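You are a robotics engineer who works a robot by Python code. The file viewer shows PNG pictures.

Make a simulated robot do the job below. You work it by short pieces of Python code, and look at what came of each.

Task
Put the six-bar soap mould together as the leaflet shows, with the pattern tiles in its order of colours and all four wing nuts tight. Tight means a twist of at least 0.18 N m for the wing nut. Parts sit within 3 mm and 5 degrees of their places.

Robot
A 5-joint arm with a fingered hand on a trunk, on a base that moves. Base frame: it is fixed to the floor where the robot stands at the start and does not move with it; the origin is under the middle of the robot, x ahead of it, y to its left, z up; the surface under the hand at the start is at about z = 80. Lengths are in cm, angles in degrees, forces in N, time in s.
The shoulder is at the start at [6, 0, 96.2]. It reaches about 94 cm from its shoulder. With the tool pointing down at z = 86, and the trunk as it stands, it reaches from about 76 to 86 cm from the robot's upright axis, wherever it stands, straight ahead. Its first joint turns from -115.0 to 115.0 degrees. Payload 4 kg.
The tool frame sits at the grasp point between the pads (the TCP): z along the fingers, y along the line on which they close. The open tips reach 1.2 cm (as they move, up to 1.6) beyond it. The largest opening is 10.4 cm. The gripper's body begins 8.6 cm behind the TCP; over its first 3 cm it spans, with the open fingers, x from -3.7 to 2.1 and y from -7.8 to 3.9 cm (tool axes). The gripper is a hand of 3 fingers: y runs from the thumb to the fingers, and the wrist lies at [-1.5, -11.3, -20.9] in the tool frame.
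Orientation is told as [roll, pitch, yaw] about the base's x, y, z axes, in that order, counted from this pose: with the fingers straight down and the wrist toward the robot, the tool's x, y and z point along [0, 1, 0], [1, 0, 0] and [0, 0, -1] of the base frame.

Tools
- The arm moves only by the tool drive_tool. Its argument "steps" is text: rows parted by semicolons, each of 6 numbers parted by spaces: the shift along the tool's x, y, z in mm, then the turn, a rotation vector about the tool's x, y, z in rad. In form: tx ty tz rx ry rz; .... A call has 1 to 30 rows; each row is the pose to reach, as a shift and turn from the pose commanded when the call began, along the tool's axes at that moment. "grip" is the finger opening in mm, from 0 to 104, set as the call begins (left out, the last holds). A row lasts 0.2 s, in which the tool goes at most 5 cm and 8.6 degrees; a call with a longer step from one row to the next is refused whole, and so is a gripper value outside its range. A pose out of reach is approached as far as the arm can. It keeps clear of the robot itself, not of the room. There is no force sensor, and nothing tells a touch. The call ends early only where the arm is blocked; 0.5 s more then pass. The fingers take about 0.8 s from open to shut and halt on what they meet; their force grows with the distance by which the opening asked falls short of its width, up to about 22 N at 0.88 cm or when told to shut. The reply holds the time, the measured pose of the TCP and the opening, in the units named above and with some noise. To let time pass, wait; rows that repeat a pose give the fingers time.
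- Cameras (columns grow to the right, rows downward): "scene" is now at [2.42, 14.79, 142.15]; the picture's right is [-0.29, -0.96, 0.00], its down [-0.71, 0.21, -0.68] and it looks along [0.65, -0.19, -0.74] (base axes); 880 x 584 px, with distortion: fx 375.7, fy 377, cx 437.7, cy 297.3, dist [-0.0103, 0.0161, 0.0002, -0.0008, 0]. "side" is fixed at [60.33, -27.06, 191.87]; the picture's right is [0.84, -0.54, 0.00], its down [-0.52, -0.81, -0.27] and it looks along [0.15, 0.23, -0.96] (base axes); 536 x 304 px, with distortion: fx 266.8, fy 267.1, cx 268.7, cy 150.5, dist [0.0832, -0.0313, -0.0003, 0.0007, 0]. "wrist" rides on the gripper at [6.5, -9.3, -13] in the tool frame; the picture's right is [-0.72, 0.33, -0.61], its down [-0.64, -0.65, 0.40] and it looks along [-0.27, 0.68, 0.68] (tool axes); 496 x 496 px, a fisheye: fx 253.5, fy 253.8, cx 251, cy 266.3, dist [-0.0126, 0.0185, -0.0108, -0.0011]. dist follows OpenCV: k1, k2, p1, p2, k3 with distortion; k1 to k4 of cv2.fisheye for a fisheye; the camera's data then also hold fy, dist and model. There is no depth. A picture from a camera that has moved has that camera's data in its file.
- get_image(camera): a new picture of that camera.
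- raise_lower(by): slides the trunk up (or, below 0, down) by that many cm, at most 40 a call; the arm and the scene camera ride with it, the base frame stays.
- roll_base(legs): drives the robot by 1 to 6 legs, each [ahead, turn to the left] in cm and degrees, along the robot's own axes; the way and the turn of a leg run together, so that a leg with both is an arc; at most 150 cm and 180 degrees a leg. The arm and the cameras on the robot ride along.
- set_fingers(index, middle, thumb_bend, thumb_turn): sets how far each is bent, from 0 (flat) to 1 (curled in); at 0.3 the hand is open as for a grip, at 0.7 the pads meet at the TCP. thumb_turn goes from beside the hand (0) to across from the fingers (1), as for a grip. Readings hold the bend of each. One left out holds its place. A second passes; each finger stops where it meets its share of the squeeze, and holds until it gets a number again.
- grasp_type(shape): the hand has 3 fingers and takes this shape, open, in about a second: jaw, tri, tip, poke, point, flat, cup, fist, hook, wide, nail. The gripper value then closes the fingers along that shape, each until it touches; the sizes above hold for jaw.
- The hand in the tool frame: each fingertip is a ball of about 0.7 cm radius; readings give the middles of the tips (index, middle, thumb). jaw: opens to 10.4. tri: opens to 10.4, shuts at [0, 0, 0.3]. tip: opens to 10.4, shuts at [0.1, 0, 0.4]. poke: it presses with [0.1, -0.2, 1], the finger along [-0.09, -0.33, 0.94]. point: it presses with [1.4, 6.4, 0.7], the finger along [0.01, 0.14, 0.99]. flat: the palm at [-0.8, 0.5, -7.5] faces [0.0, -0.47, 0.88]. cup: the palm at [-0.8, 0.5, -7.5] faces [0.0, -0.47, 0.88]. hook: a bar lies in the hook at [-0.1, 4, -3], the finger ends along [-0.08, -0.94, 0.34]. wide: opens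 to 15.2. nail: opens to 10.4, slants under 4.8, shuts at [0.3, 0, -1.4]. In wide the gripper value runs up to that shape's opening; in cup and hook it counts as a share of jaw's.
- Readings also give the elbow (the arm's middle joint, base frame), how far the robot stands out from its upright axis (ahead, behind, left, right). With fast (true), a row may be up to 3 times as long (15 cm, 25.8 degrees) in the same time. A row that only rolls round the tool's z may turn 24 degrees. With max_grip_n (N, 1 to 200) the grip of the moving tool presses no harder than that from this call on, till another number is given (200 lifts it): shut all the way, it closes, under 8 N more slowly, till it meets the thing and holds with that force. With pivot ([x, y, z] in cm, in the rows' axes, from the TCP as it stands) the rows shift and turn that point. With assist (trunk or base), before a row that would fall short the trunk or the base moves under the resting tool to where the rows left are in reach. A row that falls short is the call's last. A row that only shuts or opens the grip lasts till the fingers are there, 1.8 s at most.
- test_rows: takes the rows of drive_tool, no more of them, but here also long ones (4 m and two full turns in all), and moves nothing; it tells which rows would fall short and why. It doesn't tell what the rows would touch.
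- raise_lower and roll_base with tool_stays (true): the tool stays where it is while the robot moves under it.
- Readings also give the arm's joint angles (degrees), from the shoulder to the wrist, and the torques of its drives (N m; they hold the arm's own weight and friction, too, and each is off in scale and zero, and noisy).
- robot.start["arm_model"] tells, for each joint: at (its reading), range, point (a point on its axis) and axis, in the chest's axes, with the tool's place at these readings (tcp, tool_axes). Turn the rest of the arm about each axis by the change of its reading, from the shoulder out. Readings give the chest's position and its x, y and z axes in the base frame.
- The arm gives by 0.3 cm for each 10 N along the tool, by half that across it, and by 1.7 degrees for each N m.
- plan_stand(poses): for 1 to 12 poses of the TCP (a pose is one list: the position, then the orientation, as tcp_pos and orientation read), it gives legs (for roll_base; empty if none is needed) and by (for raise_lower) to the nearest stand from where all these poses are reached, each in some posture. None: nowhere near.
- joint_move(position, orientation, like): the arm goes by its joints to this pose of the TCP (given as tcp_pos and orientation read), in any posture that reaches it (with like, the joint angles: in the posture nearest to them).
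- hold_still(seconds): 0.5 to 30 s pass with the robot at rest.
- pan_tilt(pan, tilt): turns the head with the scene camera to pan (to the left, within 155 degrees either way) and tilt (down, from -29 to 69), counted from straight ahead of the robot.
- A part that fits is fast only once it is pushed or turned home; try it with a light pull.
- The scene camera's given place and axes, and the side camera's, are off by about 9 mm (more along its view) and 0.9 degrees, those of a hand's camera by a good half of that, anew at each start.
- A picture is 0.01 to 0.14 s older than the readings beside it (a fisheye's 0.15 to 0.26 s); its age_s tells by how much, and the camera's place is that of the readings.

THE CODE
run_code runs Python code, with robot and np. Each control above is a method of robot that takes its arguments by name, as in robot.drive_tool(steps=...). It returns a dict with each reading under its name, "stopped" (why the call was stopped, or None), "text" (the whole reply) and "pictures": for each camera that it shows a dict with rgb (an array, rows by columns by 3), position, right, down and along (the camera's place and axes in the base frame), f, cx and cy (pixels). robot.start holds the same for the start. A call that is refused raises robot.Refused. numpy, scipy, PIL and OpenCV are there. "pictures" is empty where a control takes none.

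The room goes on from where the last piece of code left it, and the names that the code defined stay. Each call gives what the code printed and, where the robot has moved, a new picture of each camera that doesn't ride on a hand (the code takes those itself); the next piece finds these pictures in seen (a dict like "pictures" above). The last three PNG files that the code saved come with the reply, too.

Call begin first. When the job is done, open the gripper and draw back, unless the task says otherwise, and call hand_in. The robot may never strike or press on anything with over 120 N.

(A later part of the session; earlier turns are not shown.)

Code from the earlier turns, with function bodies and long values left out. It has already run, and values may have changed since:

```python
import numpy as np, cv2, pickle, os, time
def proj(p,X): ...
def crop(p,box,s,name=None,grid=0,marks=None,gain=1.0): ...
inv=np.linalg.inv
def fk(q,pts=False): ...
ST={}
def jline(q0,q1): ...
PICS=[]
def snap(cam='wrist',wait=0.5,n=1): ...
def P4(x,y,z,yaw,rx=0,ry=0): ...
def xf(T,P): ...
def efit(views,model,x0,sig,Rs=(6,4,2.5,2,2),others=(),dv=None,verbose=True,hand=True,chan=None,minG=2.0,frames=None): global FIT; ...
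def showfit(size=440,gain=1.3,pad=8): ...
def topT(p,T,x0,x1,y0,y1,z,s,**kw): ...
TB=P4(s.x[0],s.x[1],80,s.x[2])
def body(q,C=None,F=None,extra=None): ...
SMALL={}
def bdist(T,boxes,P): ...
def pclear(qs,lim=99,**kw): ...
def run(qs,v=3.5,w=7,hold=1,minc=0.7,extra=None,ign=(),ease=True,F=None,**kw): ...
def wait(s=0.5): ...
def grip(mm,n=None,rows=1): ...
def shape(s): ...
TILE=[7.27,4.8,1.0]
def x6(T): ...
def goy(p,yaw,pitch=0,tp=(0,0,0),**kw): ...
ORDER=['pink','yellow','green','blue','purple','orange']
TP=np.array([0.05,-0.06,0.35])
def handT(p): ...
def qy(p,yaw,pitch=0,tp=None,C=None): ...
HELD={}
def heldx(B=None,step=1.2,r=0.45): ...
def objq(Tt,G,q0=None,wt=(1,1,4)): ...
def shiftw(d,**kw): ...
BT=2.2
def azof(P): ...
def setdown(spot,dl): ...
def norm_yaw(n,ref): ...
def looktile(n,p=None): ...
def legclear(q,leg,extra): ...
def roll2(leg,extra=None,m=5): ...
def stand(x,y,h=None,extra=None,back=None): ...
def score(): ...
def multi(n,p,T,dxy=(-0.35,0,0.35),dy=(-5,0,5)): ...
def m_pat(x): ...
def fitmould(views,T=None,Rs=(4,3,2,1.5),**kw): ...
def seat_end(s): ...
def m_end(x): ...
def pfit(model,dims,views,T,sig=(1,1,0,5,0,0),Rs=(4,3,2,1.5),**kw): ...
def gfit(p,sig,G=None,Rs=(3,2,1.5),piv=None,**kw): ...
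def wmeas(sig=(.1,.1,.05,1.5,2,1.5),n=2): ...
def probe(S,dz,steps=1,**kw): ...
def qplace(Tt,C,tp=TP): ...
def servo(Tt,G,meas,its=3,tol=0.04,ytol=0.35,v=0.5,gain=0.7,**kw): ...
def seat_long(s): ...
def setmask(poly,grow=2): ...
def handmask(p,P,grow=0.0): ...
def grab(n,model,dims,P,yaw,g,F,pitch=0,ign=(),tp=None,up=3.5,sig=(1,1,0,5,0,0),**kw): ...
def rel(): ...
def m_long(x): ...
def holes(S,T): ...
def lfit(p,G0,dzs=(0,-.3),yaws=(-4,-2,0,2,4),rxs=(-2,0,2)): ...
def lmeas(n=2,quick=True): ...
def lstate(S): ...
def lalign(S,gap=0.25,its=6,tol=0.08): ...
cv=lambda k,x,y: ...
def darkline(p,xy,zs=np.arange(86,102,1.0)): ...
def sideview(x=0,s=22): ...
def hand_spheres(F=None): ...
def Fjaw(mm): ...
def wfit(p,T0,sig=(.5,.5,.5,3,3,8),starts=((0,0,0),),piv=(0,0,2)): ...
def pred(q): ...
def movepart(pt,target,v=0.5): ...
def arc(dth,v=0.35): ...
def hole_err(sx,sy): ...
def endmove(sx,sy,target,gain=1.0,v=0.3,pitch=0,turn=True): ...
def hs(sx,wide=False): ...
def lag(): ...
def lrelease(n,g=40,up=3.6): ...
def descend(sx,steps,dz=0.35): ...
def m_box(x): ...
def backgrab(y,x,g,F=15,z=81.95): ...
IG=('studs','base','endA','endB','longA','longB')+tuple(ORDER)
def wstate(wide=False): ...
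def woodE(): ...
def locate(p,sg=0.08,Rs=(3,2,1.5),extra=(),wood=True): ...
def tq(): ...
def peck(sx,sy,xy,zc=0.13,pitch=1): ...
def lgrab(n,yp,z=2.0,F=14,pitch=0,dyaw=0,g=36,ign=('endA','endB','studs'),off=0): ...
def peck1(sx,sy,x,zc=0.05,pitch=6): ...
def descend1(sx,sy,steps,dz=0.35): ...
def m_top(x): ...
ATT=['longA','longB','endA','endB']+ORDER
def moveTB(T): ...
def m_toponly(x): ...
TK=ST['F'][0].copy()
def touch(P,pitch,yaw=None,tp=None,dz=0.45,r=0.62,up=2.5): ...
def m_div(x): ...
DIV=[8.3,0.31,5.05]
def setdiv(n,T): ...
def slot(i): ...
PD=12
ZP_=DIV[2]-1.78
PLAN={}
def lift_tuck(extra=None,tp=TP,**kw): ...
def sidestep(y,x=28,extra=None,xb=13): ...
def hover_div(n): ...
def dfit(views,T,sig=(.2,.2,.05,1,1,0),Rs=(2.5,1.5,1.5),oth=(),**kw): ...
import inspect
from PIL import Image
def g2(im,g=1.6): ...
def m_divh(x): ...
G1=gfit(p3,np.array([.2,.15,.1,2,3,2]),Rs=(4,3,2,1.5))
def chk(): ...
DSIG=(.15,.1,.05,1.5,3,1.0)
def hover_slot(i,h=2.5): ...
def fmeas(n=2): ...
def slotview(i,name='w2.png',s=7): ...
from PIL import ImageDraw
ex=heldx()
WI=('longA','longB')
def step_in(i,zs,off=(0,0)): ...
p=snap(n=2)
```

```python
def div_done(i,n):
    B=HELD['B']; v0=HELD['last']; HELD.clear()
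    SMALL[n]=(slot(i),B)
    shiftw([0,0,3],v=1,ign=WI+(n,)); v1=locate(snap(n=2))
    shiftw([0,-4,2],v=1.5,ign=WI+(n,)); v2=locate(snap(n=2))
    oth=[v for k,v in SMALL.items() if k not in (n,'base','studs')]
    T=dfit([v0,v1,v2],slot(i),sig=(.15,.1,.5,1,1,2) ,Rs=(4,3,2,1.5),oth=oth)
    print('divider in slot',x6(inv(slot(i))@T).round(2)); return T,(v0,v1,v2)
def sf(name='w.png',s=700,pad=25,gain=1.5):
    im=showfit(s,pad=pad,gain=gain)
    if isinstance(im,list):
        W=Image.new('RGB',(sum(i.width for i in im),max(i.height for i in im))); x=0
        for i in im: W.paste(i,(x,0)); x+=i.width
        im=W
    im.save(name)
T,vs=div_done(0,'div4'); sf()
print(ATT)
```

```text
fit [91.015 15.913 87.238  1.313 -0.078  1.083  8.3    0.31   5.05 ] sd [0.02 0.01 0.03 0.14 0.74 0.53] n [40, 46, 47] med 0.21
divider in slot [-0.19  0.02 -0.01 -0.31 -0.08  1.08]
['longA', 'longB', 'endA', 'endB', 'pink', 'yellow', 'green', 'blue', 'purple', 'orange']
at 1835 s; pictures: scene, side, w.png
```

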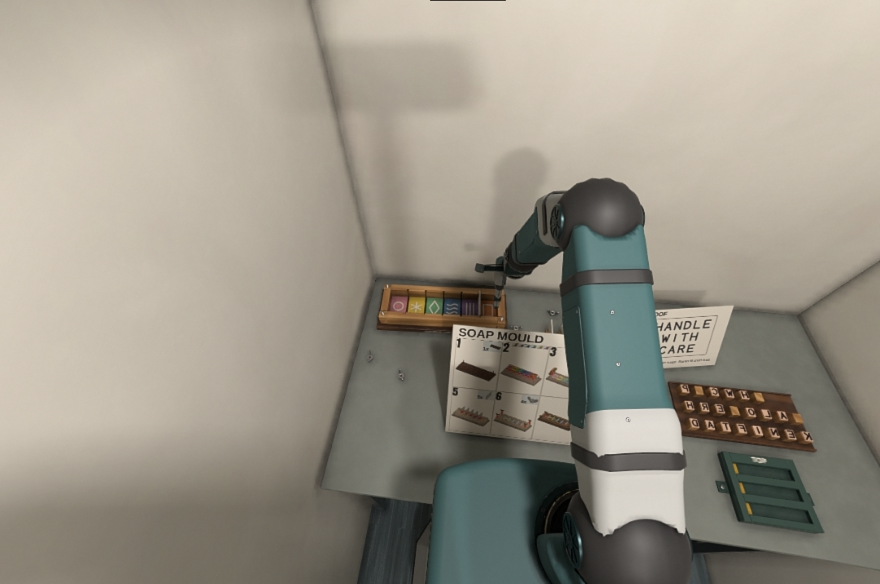

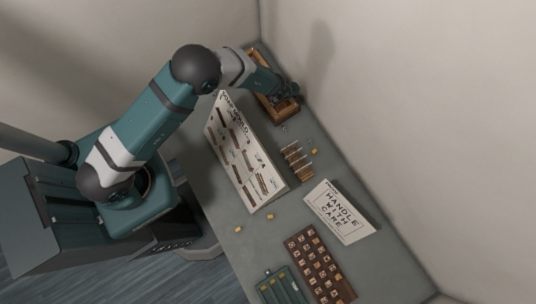

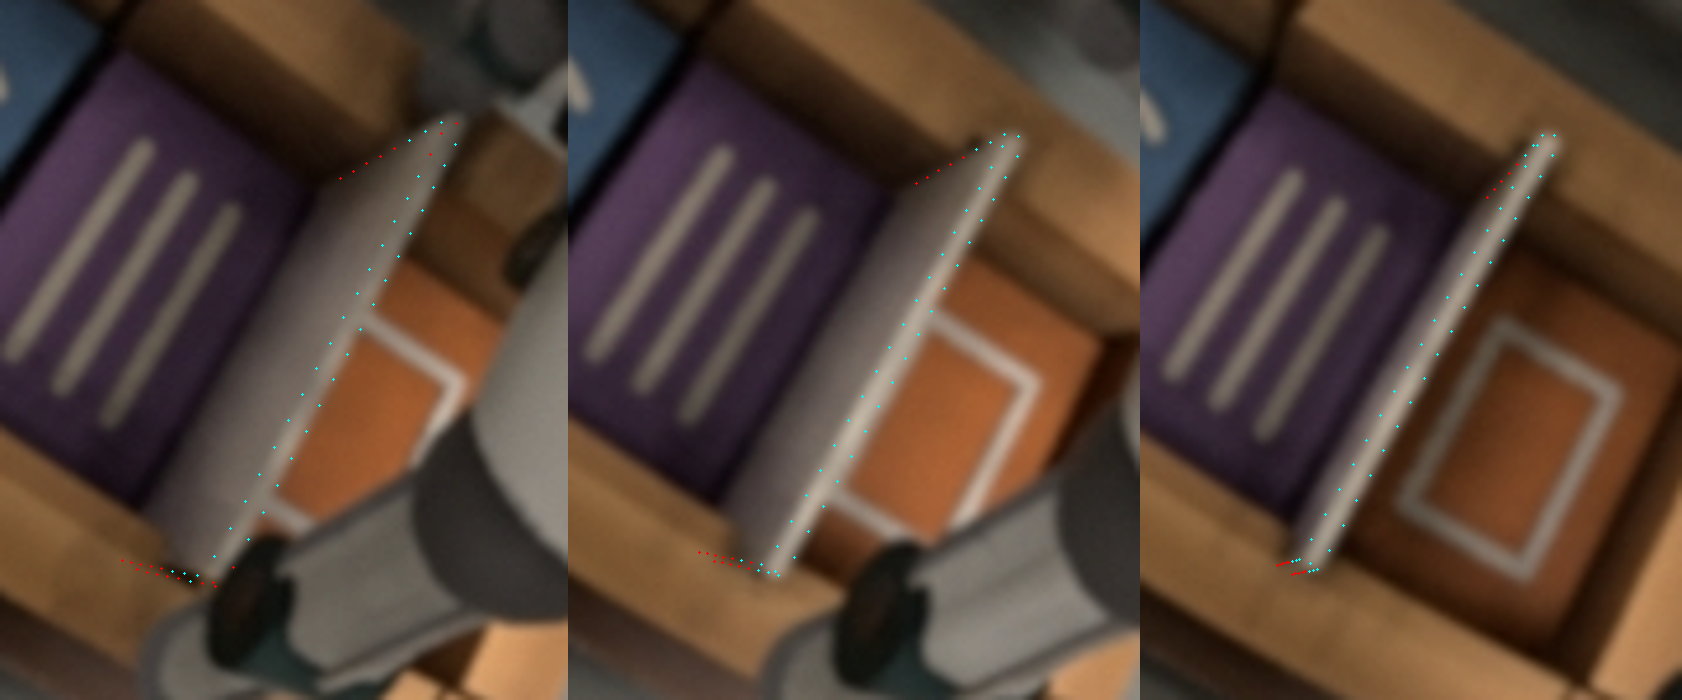

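```python
SMALL['div4']=(slot(0),SMALL['div4'][1]); ATT.append('div4')
def to_div(i):
    n,yp,_=PLAN[i]
    lift_tuck(); sidestep(yp); hover_div(n)
    Tn=SMALL[n][0]; oth=[v for k,v in SMALL.items() if k.startswith('div') and k!=n]
    p=snap(n=2); T=dfit([p],Tn,sig=(.2,.2,.05,1,1,0),oth=oth); print(x6(inv(Tn)@T).round(2)); s1=showfit(600,pad=50,gain=1.5)
    assert np.abs(x6(inv(Tn)@T)[:2]).max()<0.4
    Tn=P4(*x6(T)[:4],0,0); Pp=xf(Tn,[0.2,0,ZP_])[0]; a=x6(Tn)[3]; print(pclear([qy(Pp,a,PD,TP)],3))
    goy(Pp+[0,0,1.2],a,PD,TP,v=0.8,ign=(n,))
    p=snap(n=2); T=dfit([p],T,sig=(.2,.2,.05,1,1,0),oth=oth); tips=xf(inv(T)@handT(p),ST['F']); print('tips',tips.round(2)); sf(pad=50)
    return n,T,tips
n,T,tips=to_div(1)
```

```text
base [  3.1 -24.1  48.5]
base [ 27.6 -23.9   0.3]
fit [ 83.263 -15.073  85.821  -1.542   0.262   0.      8.3     0.31    5.05 ] sd [0.01 0.01 0.04 0.13 0.46] n [61] med 0.10
[-0.02  0.05  0.02 -0.1   0.45  0.  ]
{'table': 2.2, 'leaf': 1.39, 'rack': 1.9, 'div2': 2.89, 'div3': 0.28}
fit [ 83.263 -15.076  85.843  -1.35    0.224  -0.      8.3     0.31    5.05 ] sd [0.02 0.02 0.04 0.19 0.5 ] n [56] med 0.23
tips [[ 5.79 -0.05  3.49]
 [ 0.92 -1.3   9.51]
 [-5.15 -0.05  5.95]]
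at 1872 s; pictures: scene, side, w.png
```

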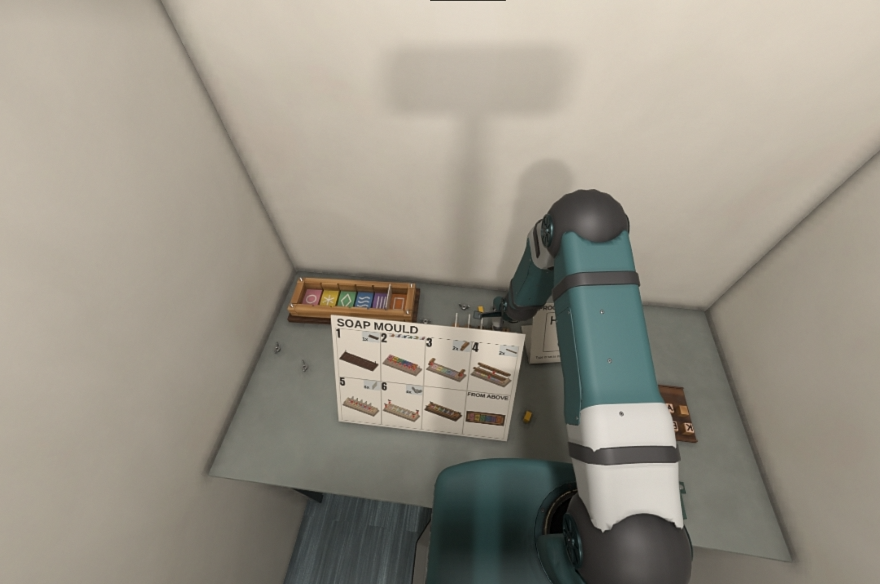

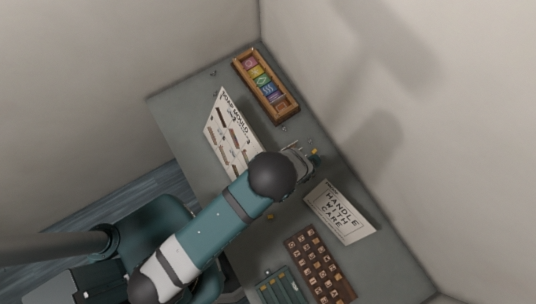

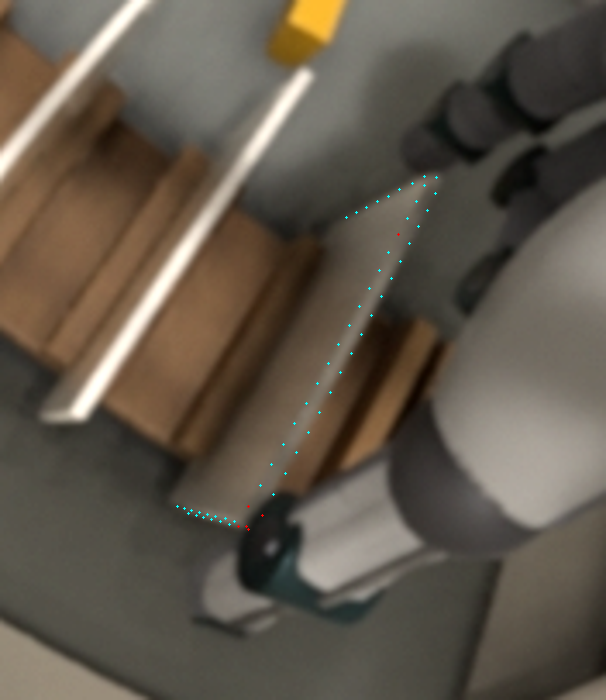

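```python
def take_div(n,T,tips):
    oth=[v for k,v in SMALL.items() if k.startswith('div') and k!=n]
    m=(tips[0]+tips[2])/2
    assert abs(m[1])<0.3 and abs(m[0]-0.2)<0.4
    shiftw([(0.17-m[0])*0.8,-m[1]*0.6,3.35-m[2]],ign=(n,),v=0.4)
    p=snap(n=2); T=dfit([p],T,sig=(.2,.2,.05,1,1,0),oth=oth); tips=xf(inv(T)@handT(p),ST['F']); print('tips',tips[[0,2]].round(2).ravel())
    m=(tips[0]+tips[2])/2
    if abs(m[1])>0.13:
        shiftw([0,-m[1]*0.7,0],ign=(n,),v=0.4); p=snap(n=2); T=dfit([p],T,sig=(.2,.2,.05,1,1,0),oth=oth); tips=xf(inv(T)@handT(p),ST['F']); print('tips',tips[[0,2]].round(2).ravel())
    assert abs(tips[0,1])<0.22 and abs(tips[2,1])<0.22
    grip(0,3); wait(0.8); grip(0,6); wait(0.8); print(ST['F'].ravel(),ST['r']['finger_gap']); chk()
    p0=snap(n=2); G=inv(handT(p0))@T
    c=xf(inv(G),(ST['F'][0]+ST['F'][2])/2)[0]; G=G@P4(c[0]-0.05,0,0,0)
    HELD.update(n=n,G=G,G0=G,B=SMALL[n][1],model=(m_divh,DIV),piv=xf(inv(G),TP)[0],p=p0); del SMALL[n]
    shiftw([0,0,2.5],v=0.5); chk(); ex=heldx(); shiftw([0.5,0,4],v=1,extra=ex,ign=('rack',)); p3=snap(n=4); chk()
    G1=gfit(p3,np.array([.2,.15,.1,2,3,1.5]),Rs=(4,3,2,1.5)); HELD['G']=G1; HELD['G0']=G1; sf(s=800,gain=1.8)
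take_div(n,T,tips)
```

```text
fit [ 83.221 -15.065  85.849  -1.425   0.15   -0.      8.3     0.31    5.05 ] sd [0.02 0.02 0.04 0.23 0.46] n [45] med 0.30
tips [ 5.67  0.06  1.94 -5.27  0.04  4.4 ]
[-0.04  4.77  0.38 -0.95 -0.31 -5.82 -0.02 -5.02  0.25] 8.46
Traceback (most recent call last):
  File "code198", line 17, in <module>
    take_div(n,T,tips)
    ~~~~~~~~^^^^^^^^^^
  File "code198", line 11, in take_div
    grip(0,3); wait(0.8); grip(0,6); wait(0.8); print(ST['F'].ravel(),ST['r']['finger_gap']); chk()
                                                                                              ~~~^^
  File "code191", line 3, in chk
    g=ST['r']['finger_gap']; assert 8.0<g<8.45,('gap',g)
                                    ^^^^^^^^^^
AssertionError: ('gap', 8.46)
at 1881 s; pictures: scene, side
```

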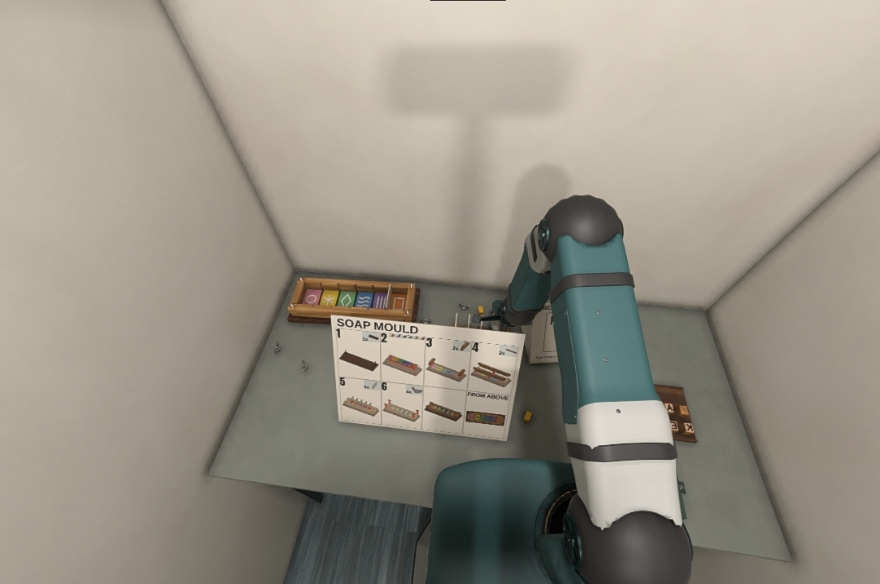

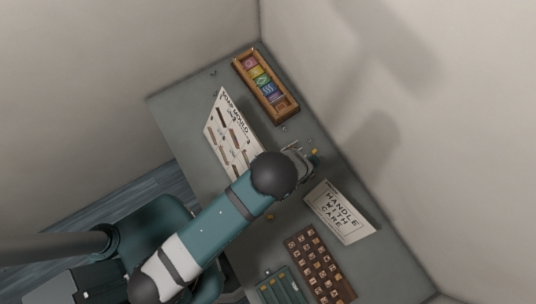

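```python
def chk():
    g=ST['r']['finger_gap']; assert 7.9<g<8.7,('gap',g)
def lift_div(n,T):
    p0=snap(n=2); G=inv(handT(p0))@T
    c=xf(inv(G),(ST['F'][0]+ST['F'][2])/2)[0]; print('centre',c.round(2)); G=G@P4(c[0]-0.05,0,0,0)
    HELD.update(n=n,G=G,G0=G,B=SMALL[n][1],model=(m_divh,DIV),piv=xf(inv(G),TP)[0],p=p0); del SMALL[n]
    shiftw([0,0,2.5],v=0.5); chk(); ex=heldx(); shiftw([0.5,0,4],v=1,extra=ex,ign=('rack',)); p3=snap(n=4); chk()
    G1=gfit(p3,np.array([.2,.15,.1,2,3,1.5]),Rs=(4,3,2,1.5)); HELD['G']=G1; HELD['G0']=G1; sf(s=800,gain=1.8)
T=P4(83.221,-15.065,85.849-5.05,-1.425,0.15,0)
lift_div(n,T)
```

```text
centre [0.05 0.04 3.12]
fit [-0.009 -0.083 -0.003  0.948  0.868  0.036] sd [0.04 0.03 0.08 0.3  0.17 0.86] n [51] med 0.07
at 1886 s; pictures: scene, side, w.png
```

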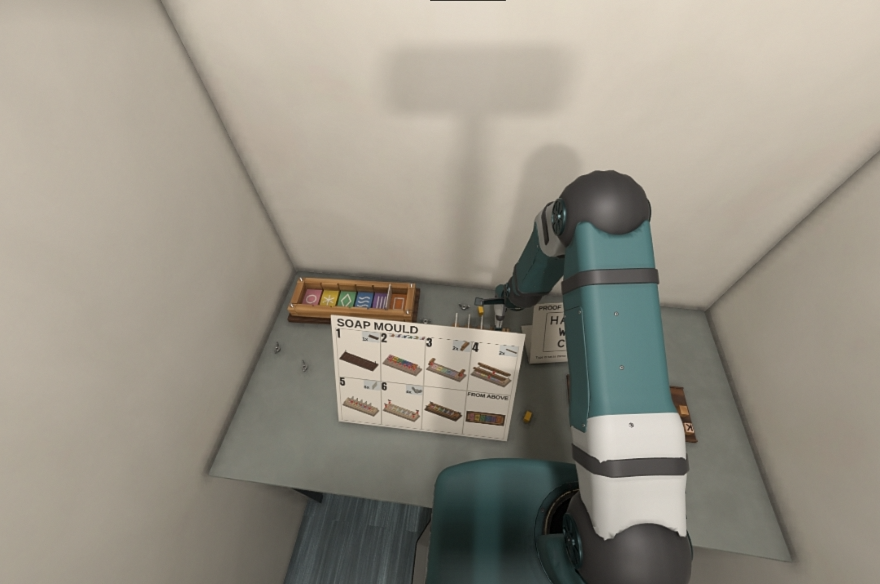

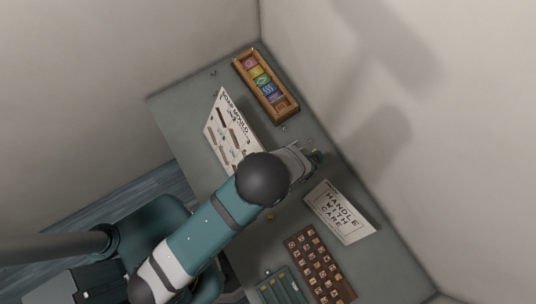

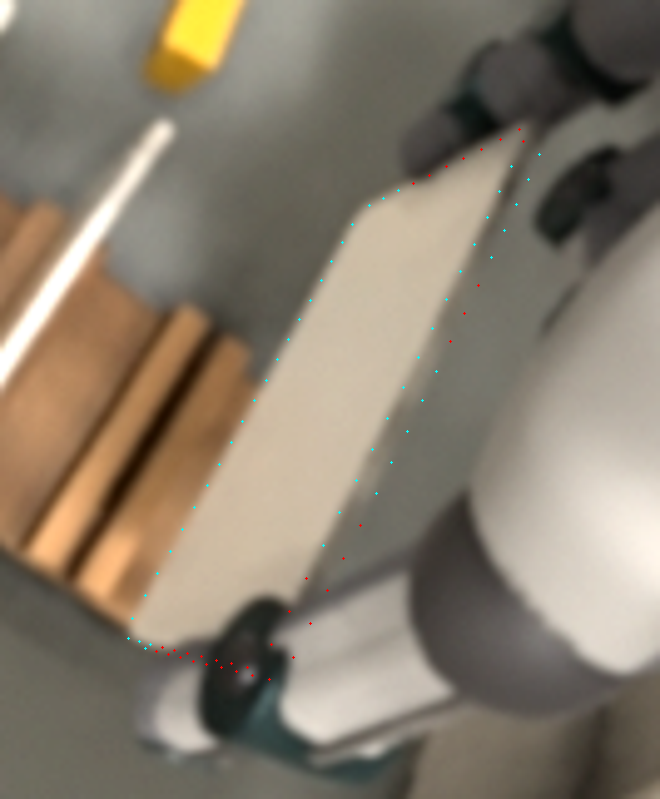

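```python
def carry_div(i):
    ex=heldx(); lift_tuck(ex); chk(); sidestep(PLAN[i][2],extra=ex); chk()
    p=snap(n=3); G2=gfit(p,np.array([.2,.15,.1,2,3,1.5]),verbose=False); m=x6(inv(HELD['G'])@G2); print('in hand',m.round(2)); assert abs(m[4])<3 and np.abs(m[:3]).max()<0.3
    q,e=objq(slot(i)@P4(0,0,2.0,0),HELD['G']); print('resid',e,pclear([q],2.5))
    hover_slot(i); Th,G=fmeas(); print('rel',x6(inv(slot(i))@Th@G).round(2),'cam corr',FIT['dz'],'score %.0f'%score())
    assert np.abs(FIT['dz'][0,:3]).max()<0.3
    ig=WI+tuple(k for k in ATT if k.startswith('div'))
    run(jline(ST['qc'],objq(slot(i)@P4(0,0,3.5+0.45,0),G)[0]),v=0.8,extra=ex,ign=WI)
    e=servo(slot(i)@P4(0.03,0.02,3.5+0.35,0),None,fmeas,its=3,tol=0.07,extra=ex,ign=WI)
    Gm=gfit(HELD['raw'],np.array(DSIG),verbose=False); print('in hand',x6(inv(G)@Gm).round(2))
    slotview(i)
carry_div(1)
```

```text
base [  1.4   8.4 -51.2]
base [27.3  8.7  0.5]
in hand [-0.05  0.01 -0.01  0.12 -0.08  0.26]
resid [1.136 0.174 0.031] {'longA': -0.21, 'longB': 1.92}
rel [ 0.17  0.05  5.99 -0.1   1.31  0.29] cam corr [[ 0.024 -0.022 -0.029  0.042 -0.01   0.053]] score 261
  err [-0.03  0.06  0.01 -0.1   1.29  0.26]
in hand [-0.05  0.05 -0.02 -0.1   0.04  0.3 ]
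at 1911 s; pictures: scene, side, w2.png
```

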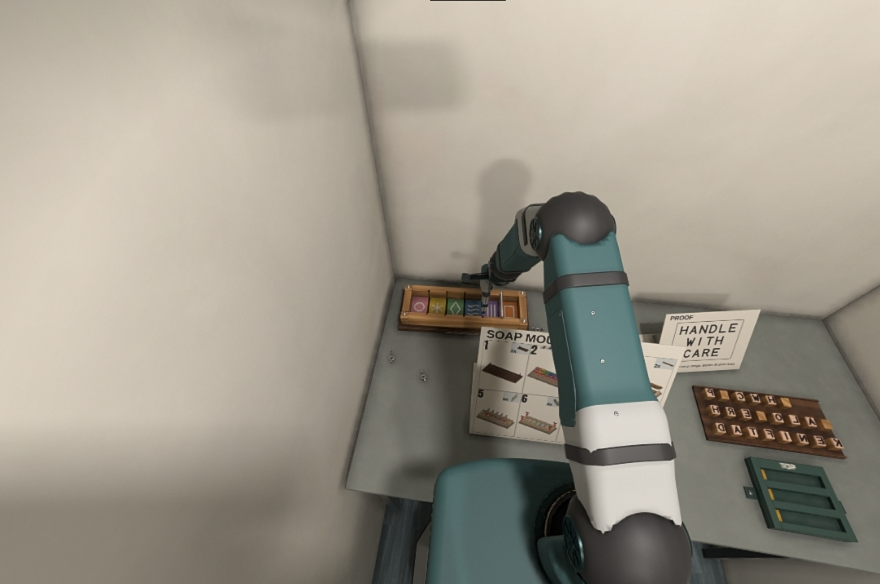

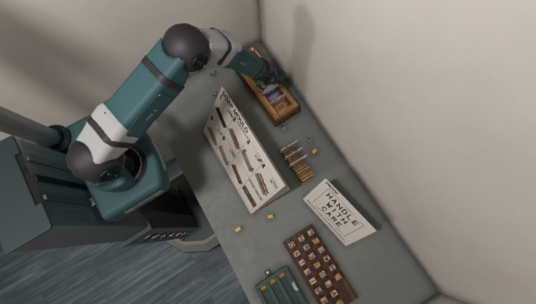

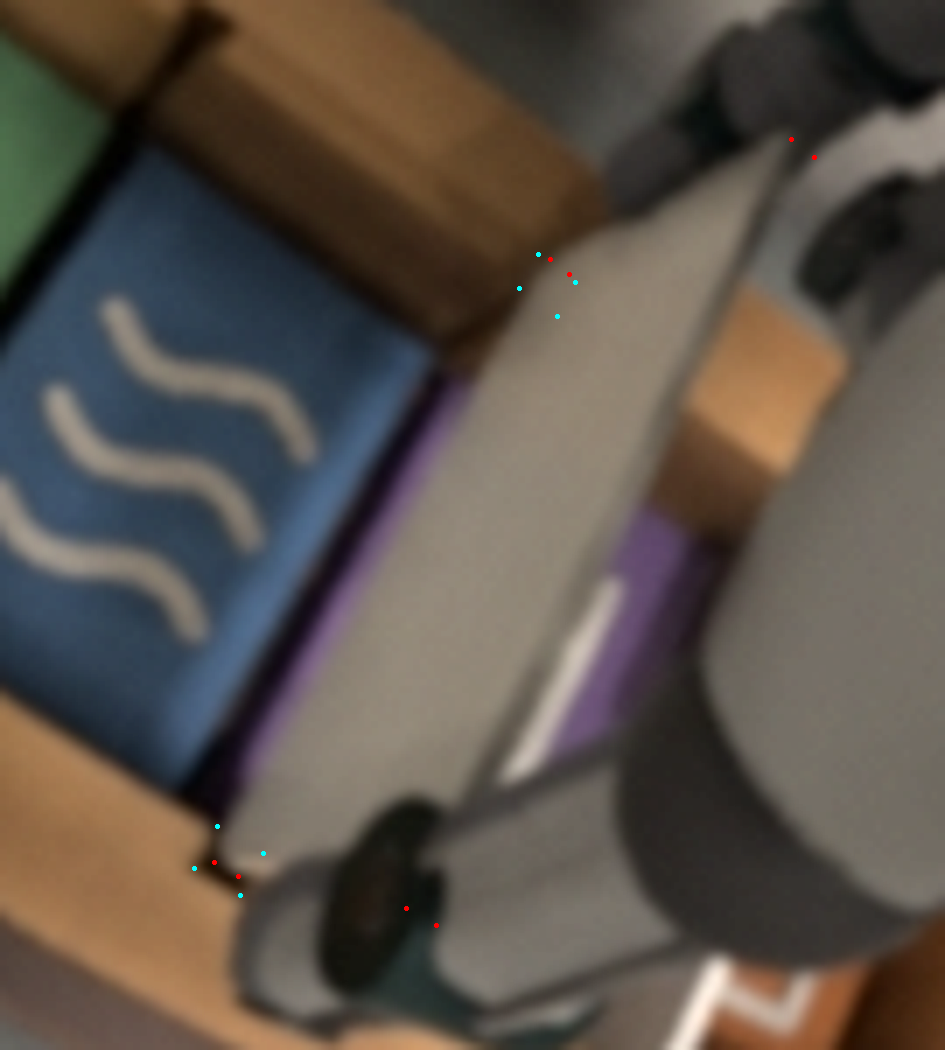

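```python
def put_div(i):
    n=HELD['n']; zi=xf(inv(HELD['G']),ST['F'][0])[0][2]; zl=max(4.3-zi,2.1); print('index at',zi,'stop',zl)
    step_in(i,[3.45,3.1,2.7,zl,None],off=(0.03,0.02))
    grip(98,rows=3); wait(0.8)
    p=snap(n=2); HELD['last']=locate(p)
    T,vs=div_done(i,n); sf(); SMALL[n]=(slot(i),SMALL[n][1]); ATT.append(n)
put_div(1)
```

```text
index at 2.005354654072436 stop 2.294645345927564
pos [ 0.    0.09  3.85 -0.11  1.3   0.25] in-hand [-0.05  0.04 -0.02 -0.04 -0.01  0.4 ] lag [ 0.04  0.23 -0.01] tq -23.0 gap 8.48
pos [ 0.02  0.01  3.47 -0.11  1.31  0.22] in-hand [-0.05  0.05 -0.01 -0.18  0.08  0.46] lag [-0.12 -0.08 -0.05] tq -23.9 gap 8.48
pos [ 0.09  0.06  3.1  -0.1   1.32  0.25] in-hand [-0.1   0.11 -0.03 -0.33  0.53  0.61] lag [ 0.15  0.05 -0.14] tq -23.5 gap 8.48
pos [ 0.05 -0.    2.71 -0.09  1.27  0.23] in-hand [-0.08  0.06 -0.02 -0.23  0.    0.55] lag [ 0.04 -0.01 -0.11] tq -24.0 gap 8.48
pos [-0.03 -0.02  2.28 -0.07  1.26  0.18] in-hand [-0.16  0.05 -0.02  0.25 -0.01  0.5 ] lag [-0.14 -0.02 -0.17] tq -22.7 gap 8.48
fit [91.019 20.921 87.085  2.16   0.937 -2.533  8.3    0.31   5.05 ] sd [0.02 0.01 0.05 0.2  0.94 0.94] n [27, 23, 44] med 0.36
divider in slot [ 0.28 -0.18 -0.16  0.53  0.94 -2.53]
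at 1932 s; pictures: scene, side, w.png
```

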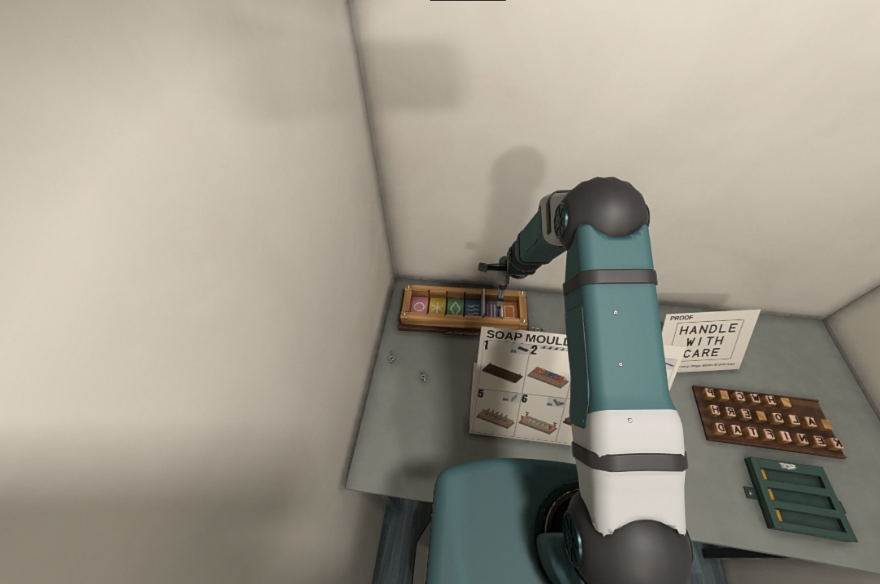

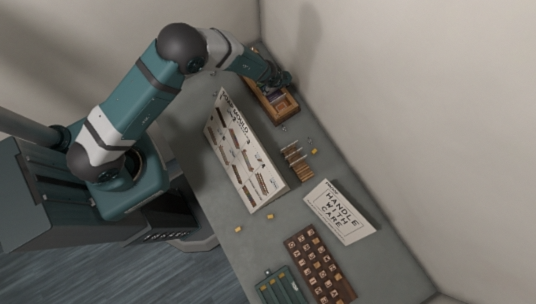

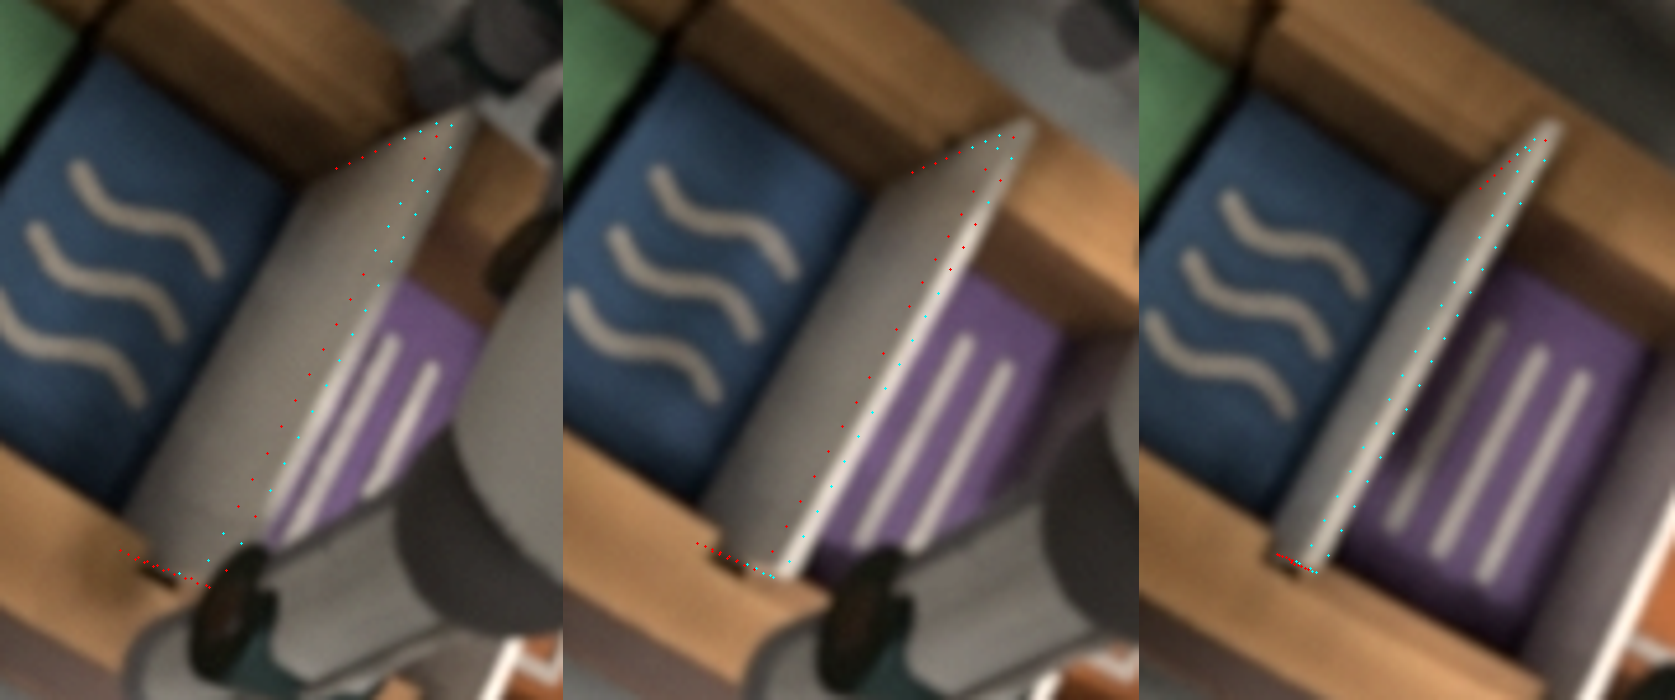

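```python
def dsearch(i,n,vs,zs=(0,0.3,0.6,0.9,1.3,1.8)):
    oth=[v for k,v in SMALL.items() if k not in (n,'base','studs')]; best=None
    for z in zs:
        T=dfit(vs,slot(i)@P4(0,0,z,0),sig=(.15,.1,.3,1,2,2),Rs=(2.5,2,1.5),oth=oth,verbose=False)
        sc=sum(float((M[3][M[0]]*np.exp(-e**2/0.5)).sum()) for M,e in zip(FIT['M'],FIT['es']))
        print(z,x6(inv(slot(i))@T).round(2),round(sc))
        if best is None or sc>best[0]: best=(sc,T)
    return dfit(vs,best[1],sig=(.15,.1,.3,1,2,2),Rs=(1.5,1.5),oth=oth)
vs=[locate(p) for p in PICS[-3:]]
T=dsearch(1,'div3',vs); sf()
```

```text
0 [-0.23 -0.2   0.68 -0.14 -3.64  1.41] 60
0.3 [-0.25 -0.18  0.72 -0.2  -3.49  1.67] 59
0.6 [ 0.26  0.07 -0.16  0.72  3.65 -2.37] 52
0.9 [ 0.1   0.    0.76  0.24  1.95 -0.72] 112
1.3 [ 0.09  0.01  0.77  0.23  1.96 -0.66] 112
1.8 [-0.   -0.05  1.86 -0.14  0.09  0.27] 86
fit [90.998 21.014 88.     1.828  2.264 -0.662  8.3    0.31   5.05 ] sd [0.01 0.01 0.03 0.15 0.68 0.52] n [41, 50, 51] med 0.17
at 1932 s; pictures: w.png
```

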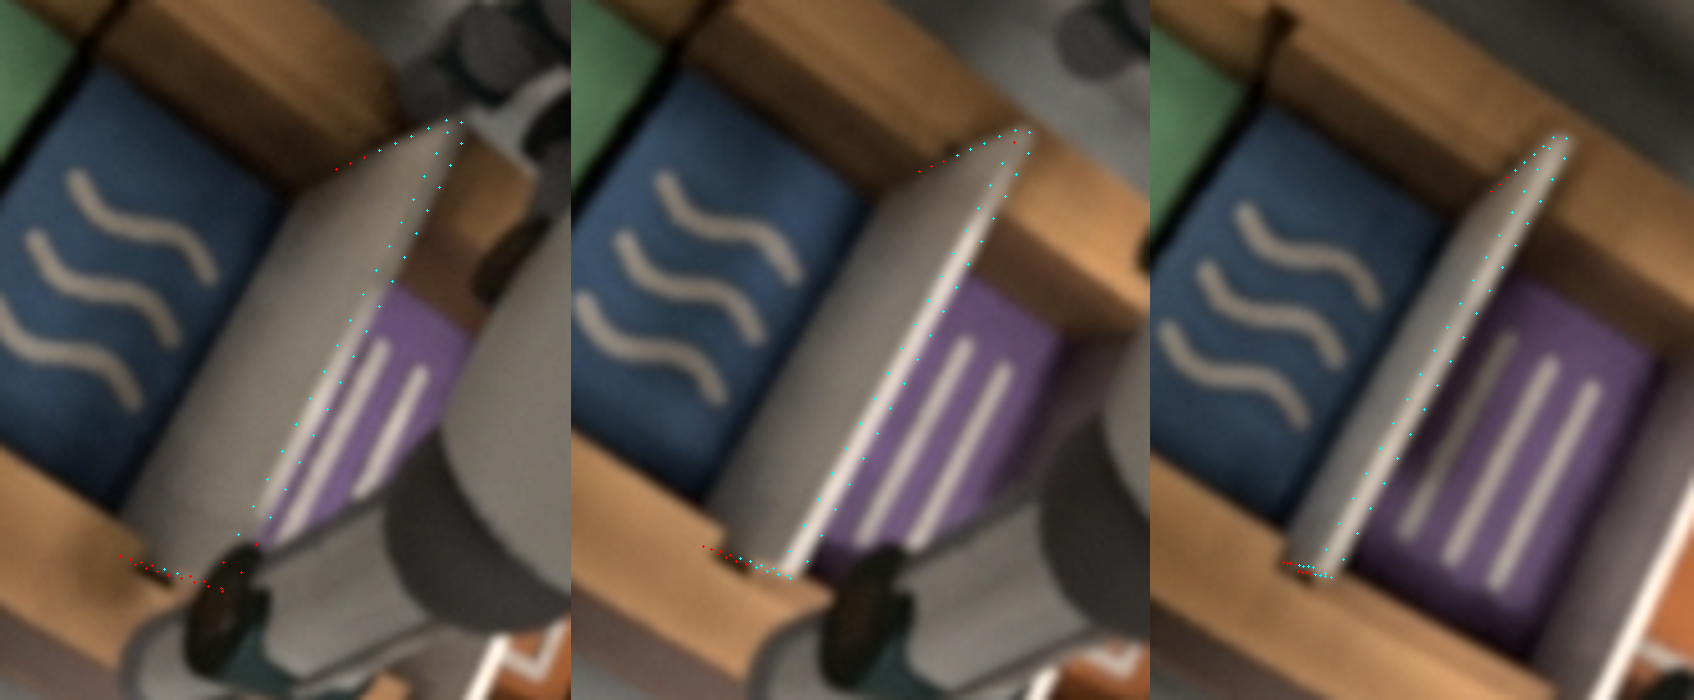

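```python
for k in ORDER: print(k,x6(inv(TB)@SMALL[k][0]).round(2), SMALL[k][1])
print(TILE, BT, x6(inv(TB)@T).round(2))
# tile-gap picture from the hover view
pv=[p for p in PICS if p['cam']=='wrist'][-14:]
for p in pv: print(p['id'],p['t'],p['T'][:3,3].round(1))
```

```text
pink [ 0.   13.25  1.88 -0.    0.    0.  ] [((np.float64(-3.65), np.float64(-2.4), 0), (np.float64(3.65), np.float64(2.4), np.float64(0.9)))]
yellow [-0.    7.95  1.88 -0.    0.    0.  ] [((np.float64(-3.65), np.float64(-2.4), 0), (np.float64(3.65), np.float64(2.4), np.float64(0.9)))]
green [ 0.    2.65  1.88 -0.    0.    0.  ] [((np.float64(-3.65), np.float64(-2.4), 0), (np.float64(3.65), np.float64(2.4), np.float64(0.9)))]
blue [-0.   -2.65  1.88 -0.    0.    0.  ] [((np.float64(-3.65), np.float64(-2.4), 0), (np.float64(3.65), np.float64(2.4), np.float64(0.9)))]
purple [ 0.   -7.95  1.88 -0.    0.    0.  ] [((np.float64(-3.65), np.float64(-2.4), 0), (np.float64(3.65), np.float64(2.4), np.float64(0.9)))]
orange [  0.   -13.25   1.88  -0.     0.     0.  ] [((np.float64(-3.65), np.float64(-2.4), 0), (np.float64(3.65), np.float64(2.4), np.float64(0.9)))]
[7.3, 4.8, 0.9] 2.2 [ 0.09 -5.24  2.95  0.2   2.26 -0.66]
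443 1876.7 [ 83.5 -15.1  84.2]
444 1881.6 [ 83.5 -15.1  84.2]
445 1885.6 [ 83.8 -15.   90.7]
446 1903.2 [ 77.2   9.1 119.9]
447 1909.0 [91.5 21.2 91.6]
448 1910.8 [91.2 21.5 89.5]
449 1911.3 [91.2 21.5 89.6]
450 1912.6 [91.1 21.1 89.1]
451 1913.8 [91.4 21.3 88.6]
452 1915.0 [91.2 21.2 88.3]
453 1916.5 [91.  21.2 87.8]
454 1923.8 [91.  21.2 87.8]
455 1927.3 [91.2 21.2 91. ]
456 1930.7 [91.2 17.3 93.1]
at 1932 s; pictures: none, as the robot has not moved
```

```python
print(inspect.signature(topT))
import cv2
def rectT(p,T,x0,x1,y0,y1,z,s=60,g=1.6):
    # image right = -y, down = -x
    ys=np.arange(y1,y0,-1/s); xs=np.arange(x1,x0,-1/s); Y,X=np.meshgrid(ys,xs)
    uv=proj(p,xf(T,np.c_[X.ravel(),Y.ravel(),np.full(X.size,z)])).astype(np.float32).reshape(X.shape+(2,))
    im=cv2.remap(p['rgb'],uv[...,0],uv[...,1],cv2.INTER_CUBIC)
    return np.clip(im.astype(float)*g,0,255).astype(np.uint8),xs,ys
ids=[p['id'] for p in PICS if p['cam']=='wrist' and 1808<p['t']<1836]; print(ids)
ims=[]
for k in (ids[0],ids[-3],ids[-1]):
    r=locate(PICS[k]); print('cam in mould',xf(inv(TB),r['position']).round(1))
    a,xs,ys=rectT(r,TB,-4,4,-12,13,2.92,s=60,g=1.7); im=Image.fromarray(a); d=ImageDraw.Draw(im)
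    for j in range(5):
        for o in (-.155,.155):
            u=(13-(5.3*(j-2)+0.03+o))*60
            for v in range(0,480,40): d.line([u,v,u,v+6],fill=(255,0,0))
    ims.append(np.array(im))
Image.fromarray(np.vstack(ims)).save('w.png')
```

```text
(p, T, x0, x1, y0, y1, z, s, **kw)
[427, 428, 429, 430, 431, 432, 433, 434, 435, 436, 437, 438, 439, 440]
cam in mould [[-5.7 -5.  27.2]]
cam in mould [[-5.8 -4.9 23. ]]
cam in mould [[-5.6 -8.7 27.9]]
at 1932 s; pictures: w.png
```

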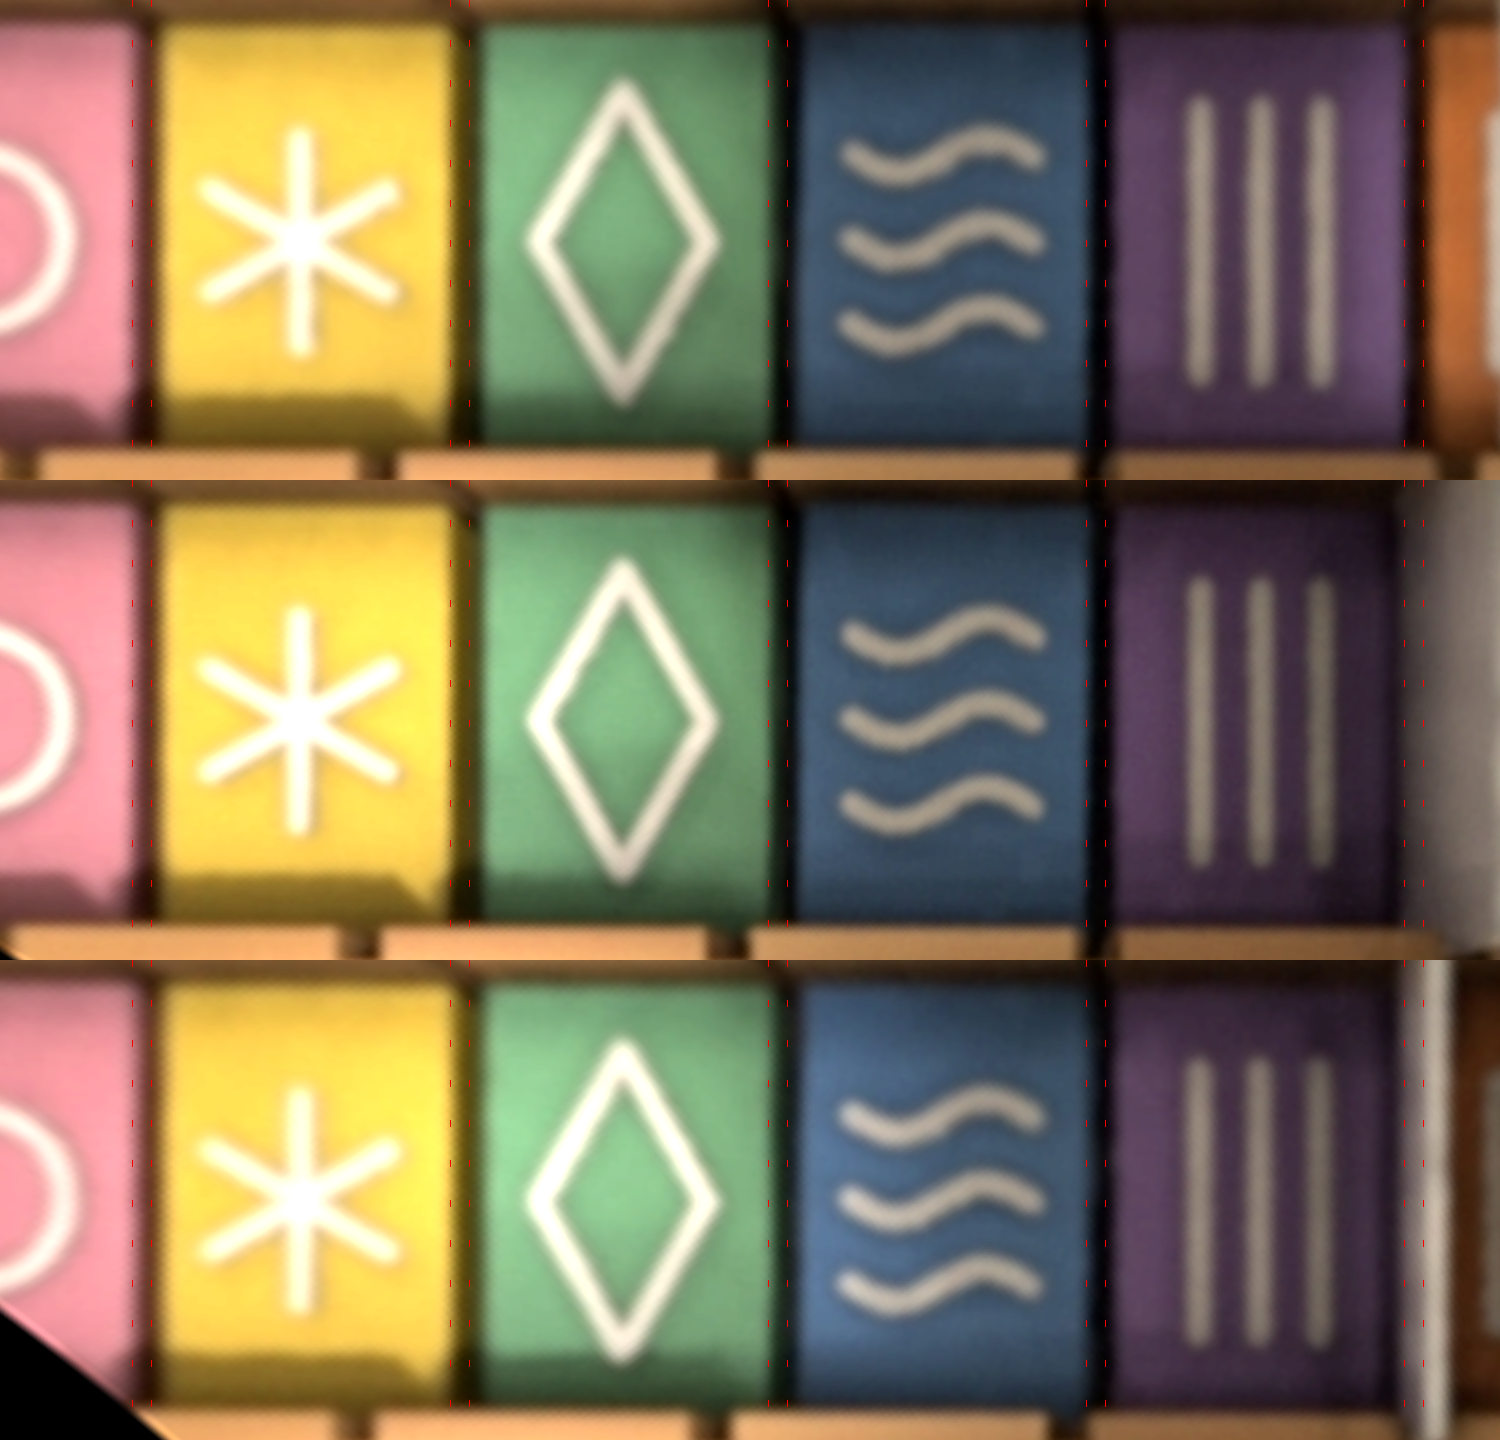

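```python
SMALL['div3']=(T,SMALL['div3'][1])
IG=tuple(IG)+tuple('div%d'%j for j in range(5))
shiftw([0,0,3],v=1.5); grip(104,rows=2); shape('poke'); print(ST['F'].ravel())
def nudge_prep(i,side,ztop):
    S=slot(i); P=xf(S,[0,-side*1.6,0])[0]; P[2]=ztop-0.45
    a=azof(P); goy(P+[0,0,4],a,PD,TK,v=2); goy(P,a,PD,TK,v=1)
    r=locate(snap(n=2)); t=xf(inv(S)@handT(r),ST['F'][0])[0]; print('tip in slot frame',t.round(2)); return t
def nudge_to(i,y,n):
    S=slot(i); r=locate(snap(n=1)); t=xf(inv(S)@handT(r),ST['F'][0])[0]
    shiftw(S[:3,:3]@np.array([0,y-t[1],0]),v=0.2,ign=IG); r=locate(snap(n=2)); t=xf(inv(S)@handT(r),ST['F'][0])[0]; print('tip',t.round(2),'lag',lag(),'camcorr',FIT['dz'][0,:3]); HELD['last']=r
    c=proj(r,xf(S,[[0,0,4.2]]))[0]; box=np.r_[c-[55,70],c+[65,65]].round().astype(int)
    return g2(crop(r,box,4),1.5)
def row(ims,name='w.png'):
    W=Image.new('RGB',(sum(i.width for i in ims),max(i.height for i in ims))); x=0
    for i in ims: W.paste(i,(x,0)); x+=i.width
    W.save(name)
t=nudge_prep(1,+1,88.0)
ims=[nudge_to(1,y,'div3') for y in (-1.05,-0.8,-0.62)]; row(ims)
```

```text
[ 0.26 -0.13  0.3  -0.87 -0.44 -4.72  0.61 -0.36 -4.08]
Traceback (most recent call last):
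  File "code205", line 17, in <module>
    t=nudge_prep(1,+1,88.0)
  File "code205", line 6, in nudge_prep
    a=azof(P); goy(P+[0,0,4],a,PD,TK,v=2); goy(P,a,PD,TK,v=1)
                                           ~~~^^^^^^^^^^^^^^^
AssertionError: ('clearance', {'div3': -0.0})
at 1945 s; pictures: scene, side
```

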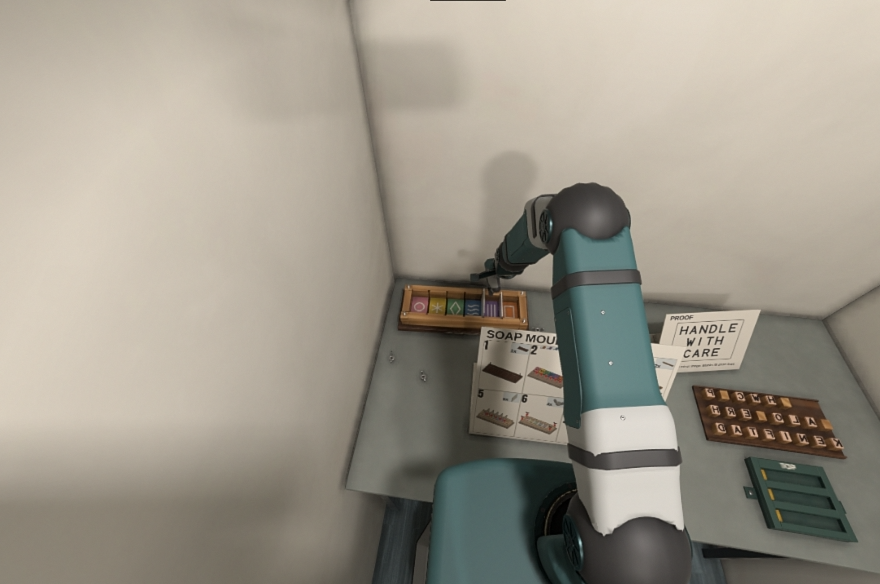

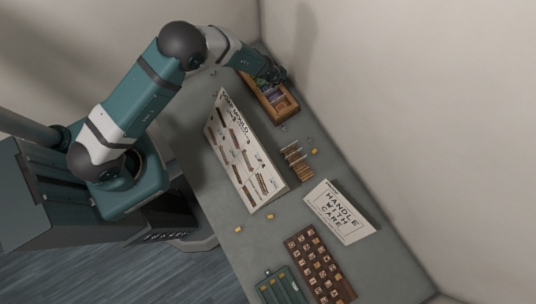

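```python
S=slot(1); P=xf(S,[0,-1.6,0])[0]; P[2]=87.55; a=azof(P)
q=qy(P,a,PD,TK); Pb,rb=body(q); d=bdist(*SMALL['div3'],Pb)-rb; o=np.argsort(d)[:5]
print(a,q,[(k,round(d[k],2),xf(inv(S),Pb[k])[0].round(2),rb[k]) for k in o]); print(hand_spheres()[0].round(1)[10:])
p=snap(); g2(crop(p,np.array([130,180,400,450]),4),1.4).save('w.png')
```

```text
10.635039672702504 [-8.567 64.721 87.682  2.577 -1.943] [(np.int64(14), np.float64(-0.0), array([ 1.89, -1.07,  6.4 ]), np.float64(0.95)), (np.int64(15), np.float64(0.25), array([ 0.8 , -1.37,  5.78]), np.float64(0.8)), (np.int64(13), np.float64(0.33), array([ 3.15, -0.72,  7.1 ]), np.float64(1.0)), (np.int64(16), np.float64(0.58), array([ 0.01, -1.59,  5.34]), np.float64(0.7)), (np.int64(19), np.float64(1.5), array([ 3.84, -2.4 ,  7.22]), np.float64(1.0))]
[[  2.2  -7.  -15. ]
 [  0.9   2.6  -5.8]
 [  0.7   2.7  -4. ]
 [  0.6   2.8  -2.1]
 [  0.4   1.7  -1.2]
 [  0.3   0.7  -0.3]
 [  0.2   0.    0.3]
 [ -1.3   2.6  -5.8]
 [ -1.2   3.1  -4. ]
 [ -1.2   3.2  -2.3]
 [ -1.1   1.5  -2.3]
 [ -1.    0.   -2.9]
 [ -0.9  -0.4  -4.7]
 [  0.6  -3.8  -8. ]
 [  0.6  -4.1  -6. ]
 [  0.6  -4.4  -3.9]
 [  0.6  -2.8  -4. ]
 [  0.6  -1.3  -4. ]
 [  0.6  -0.3  -4. ]]
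at 1945 s; pictures: scene, side, w.png
```

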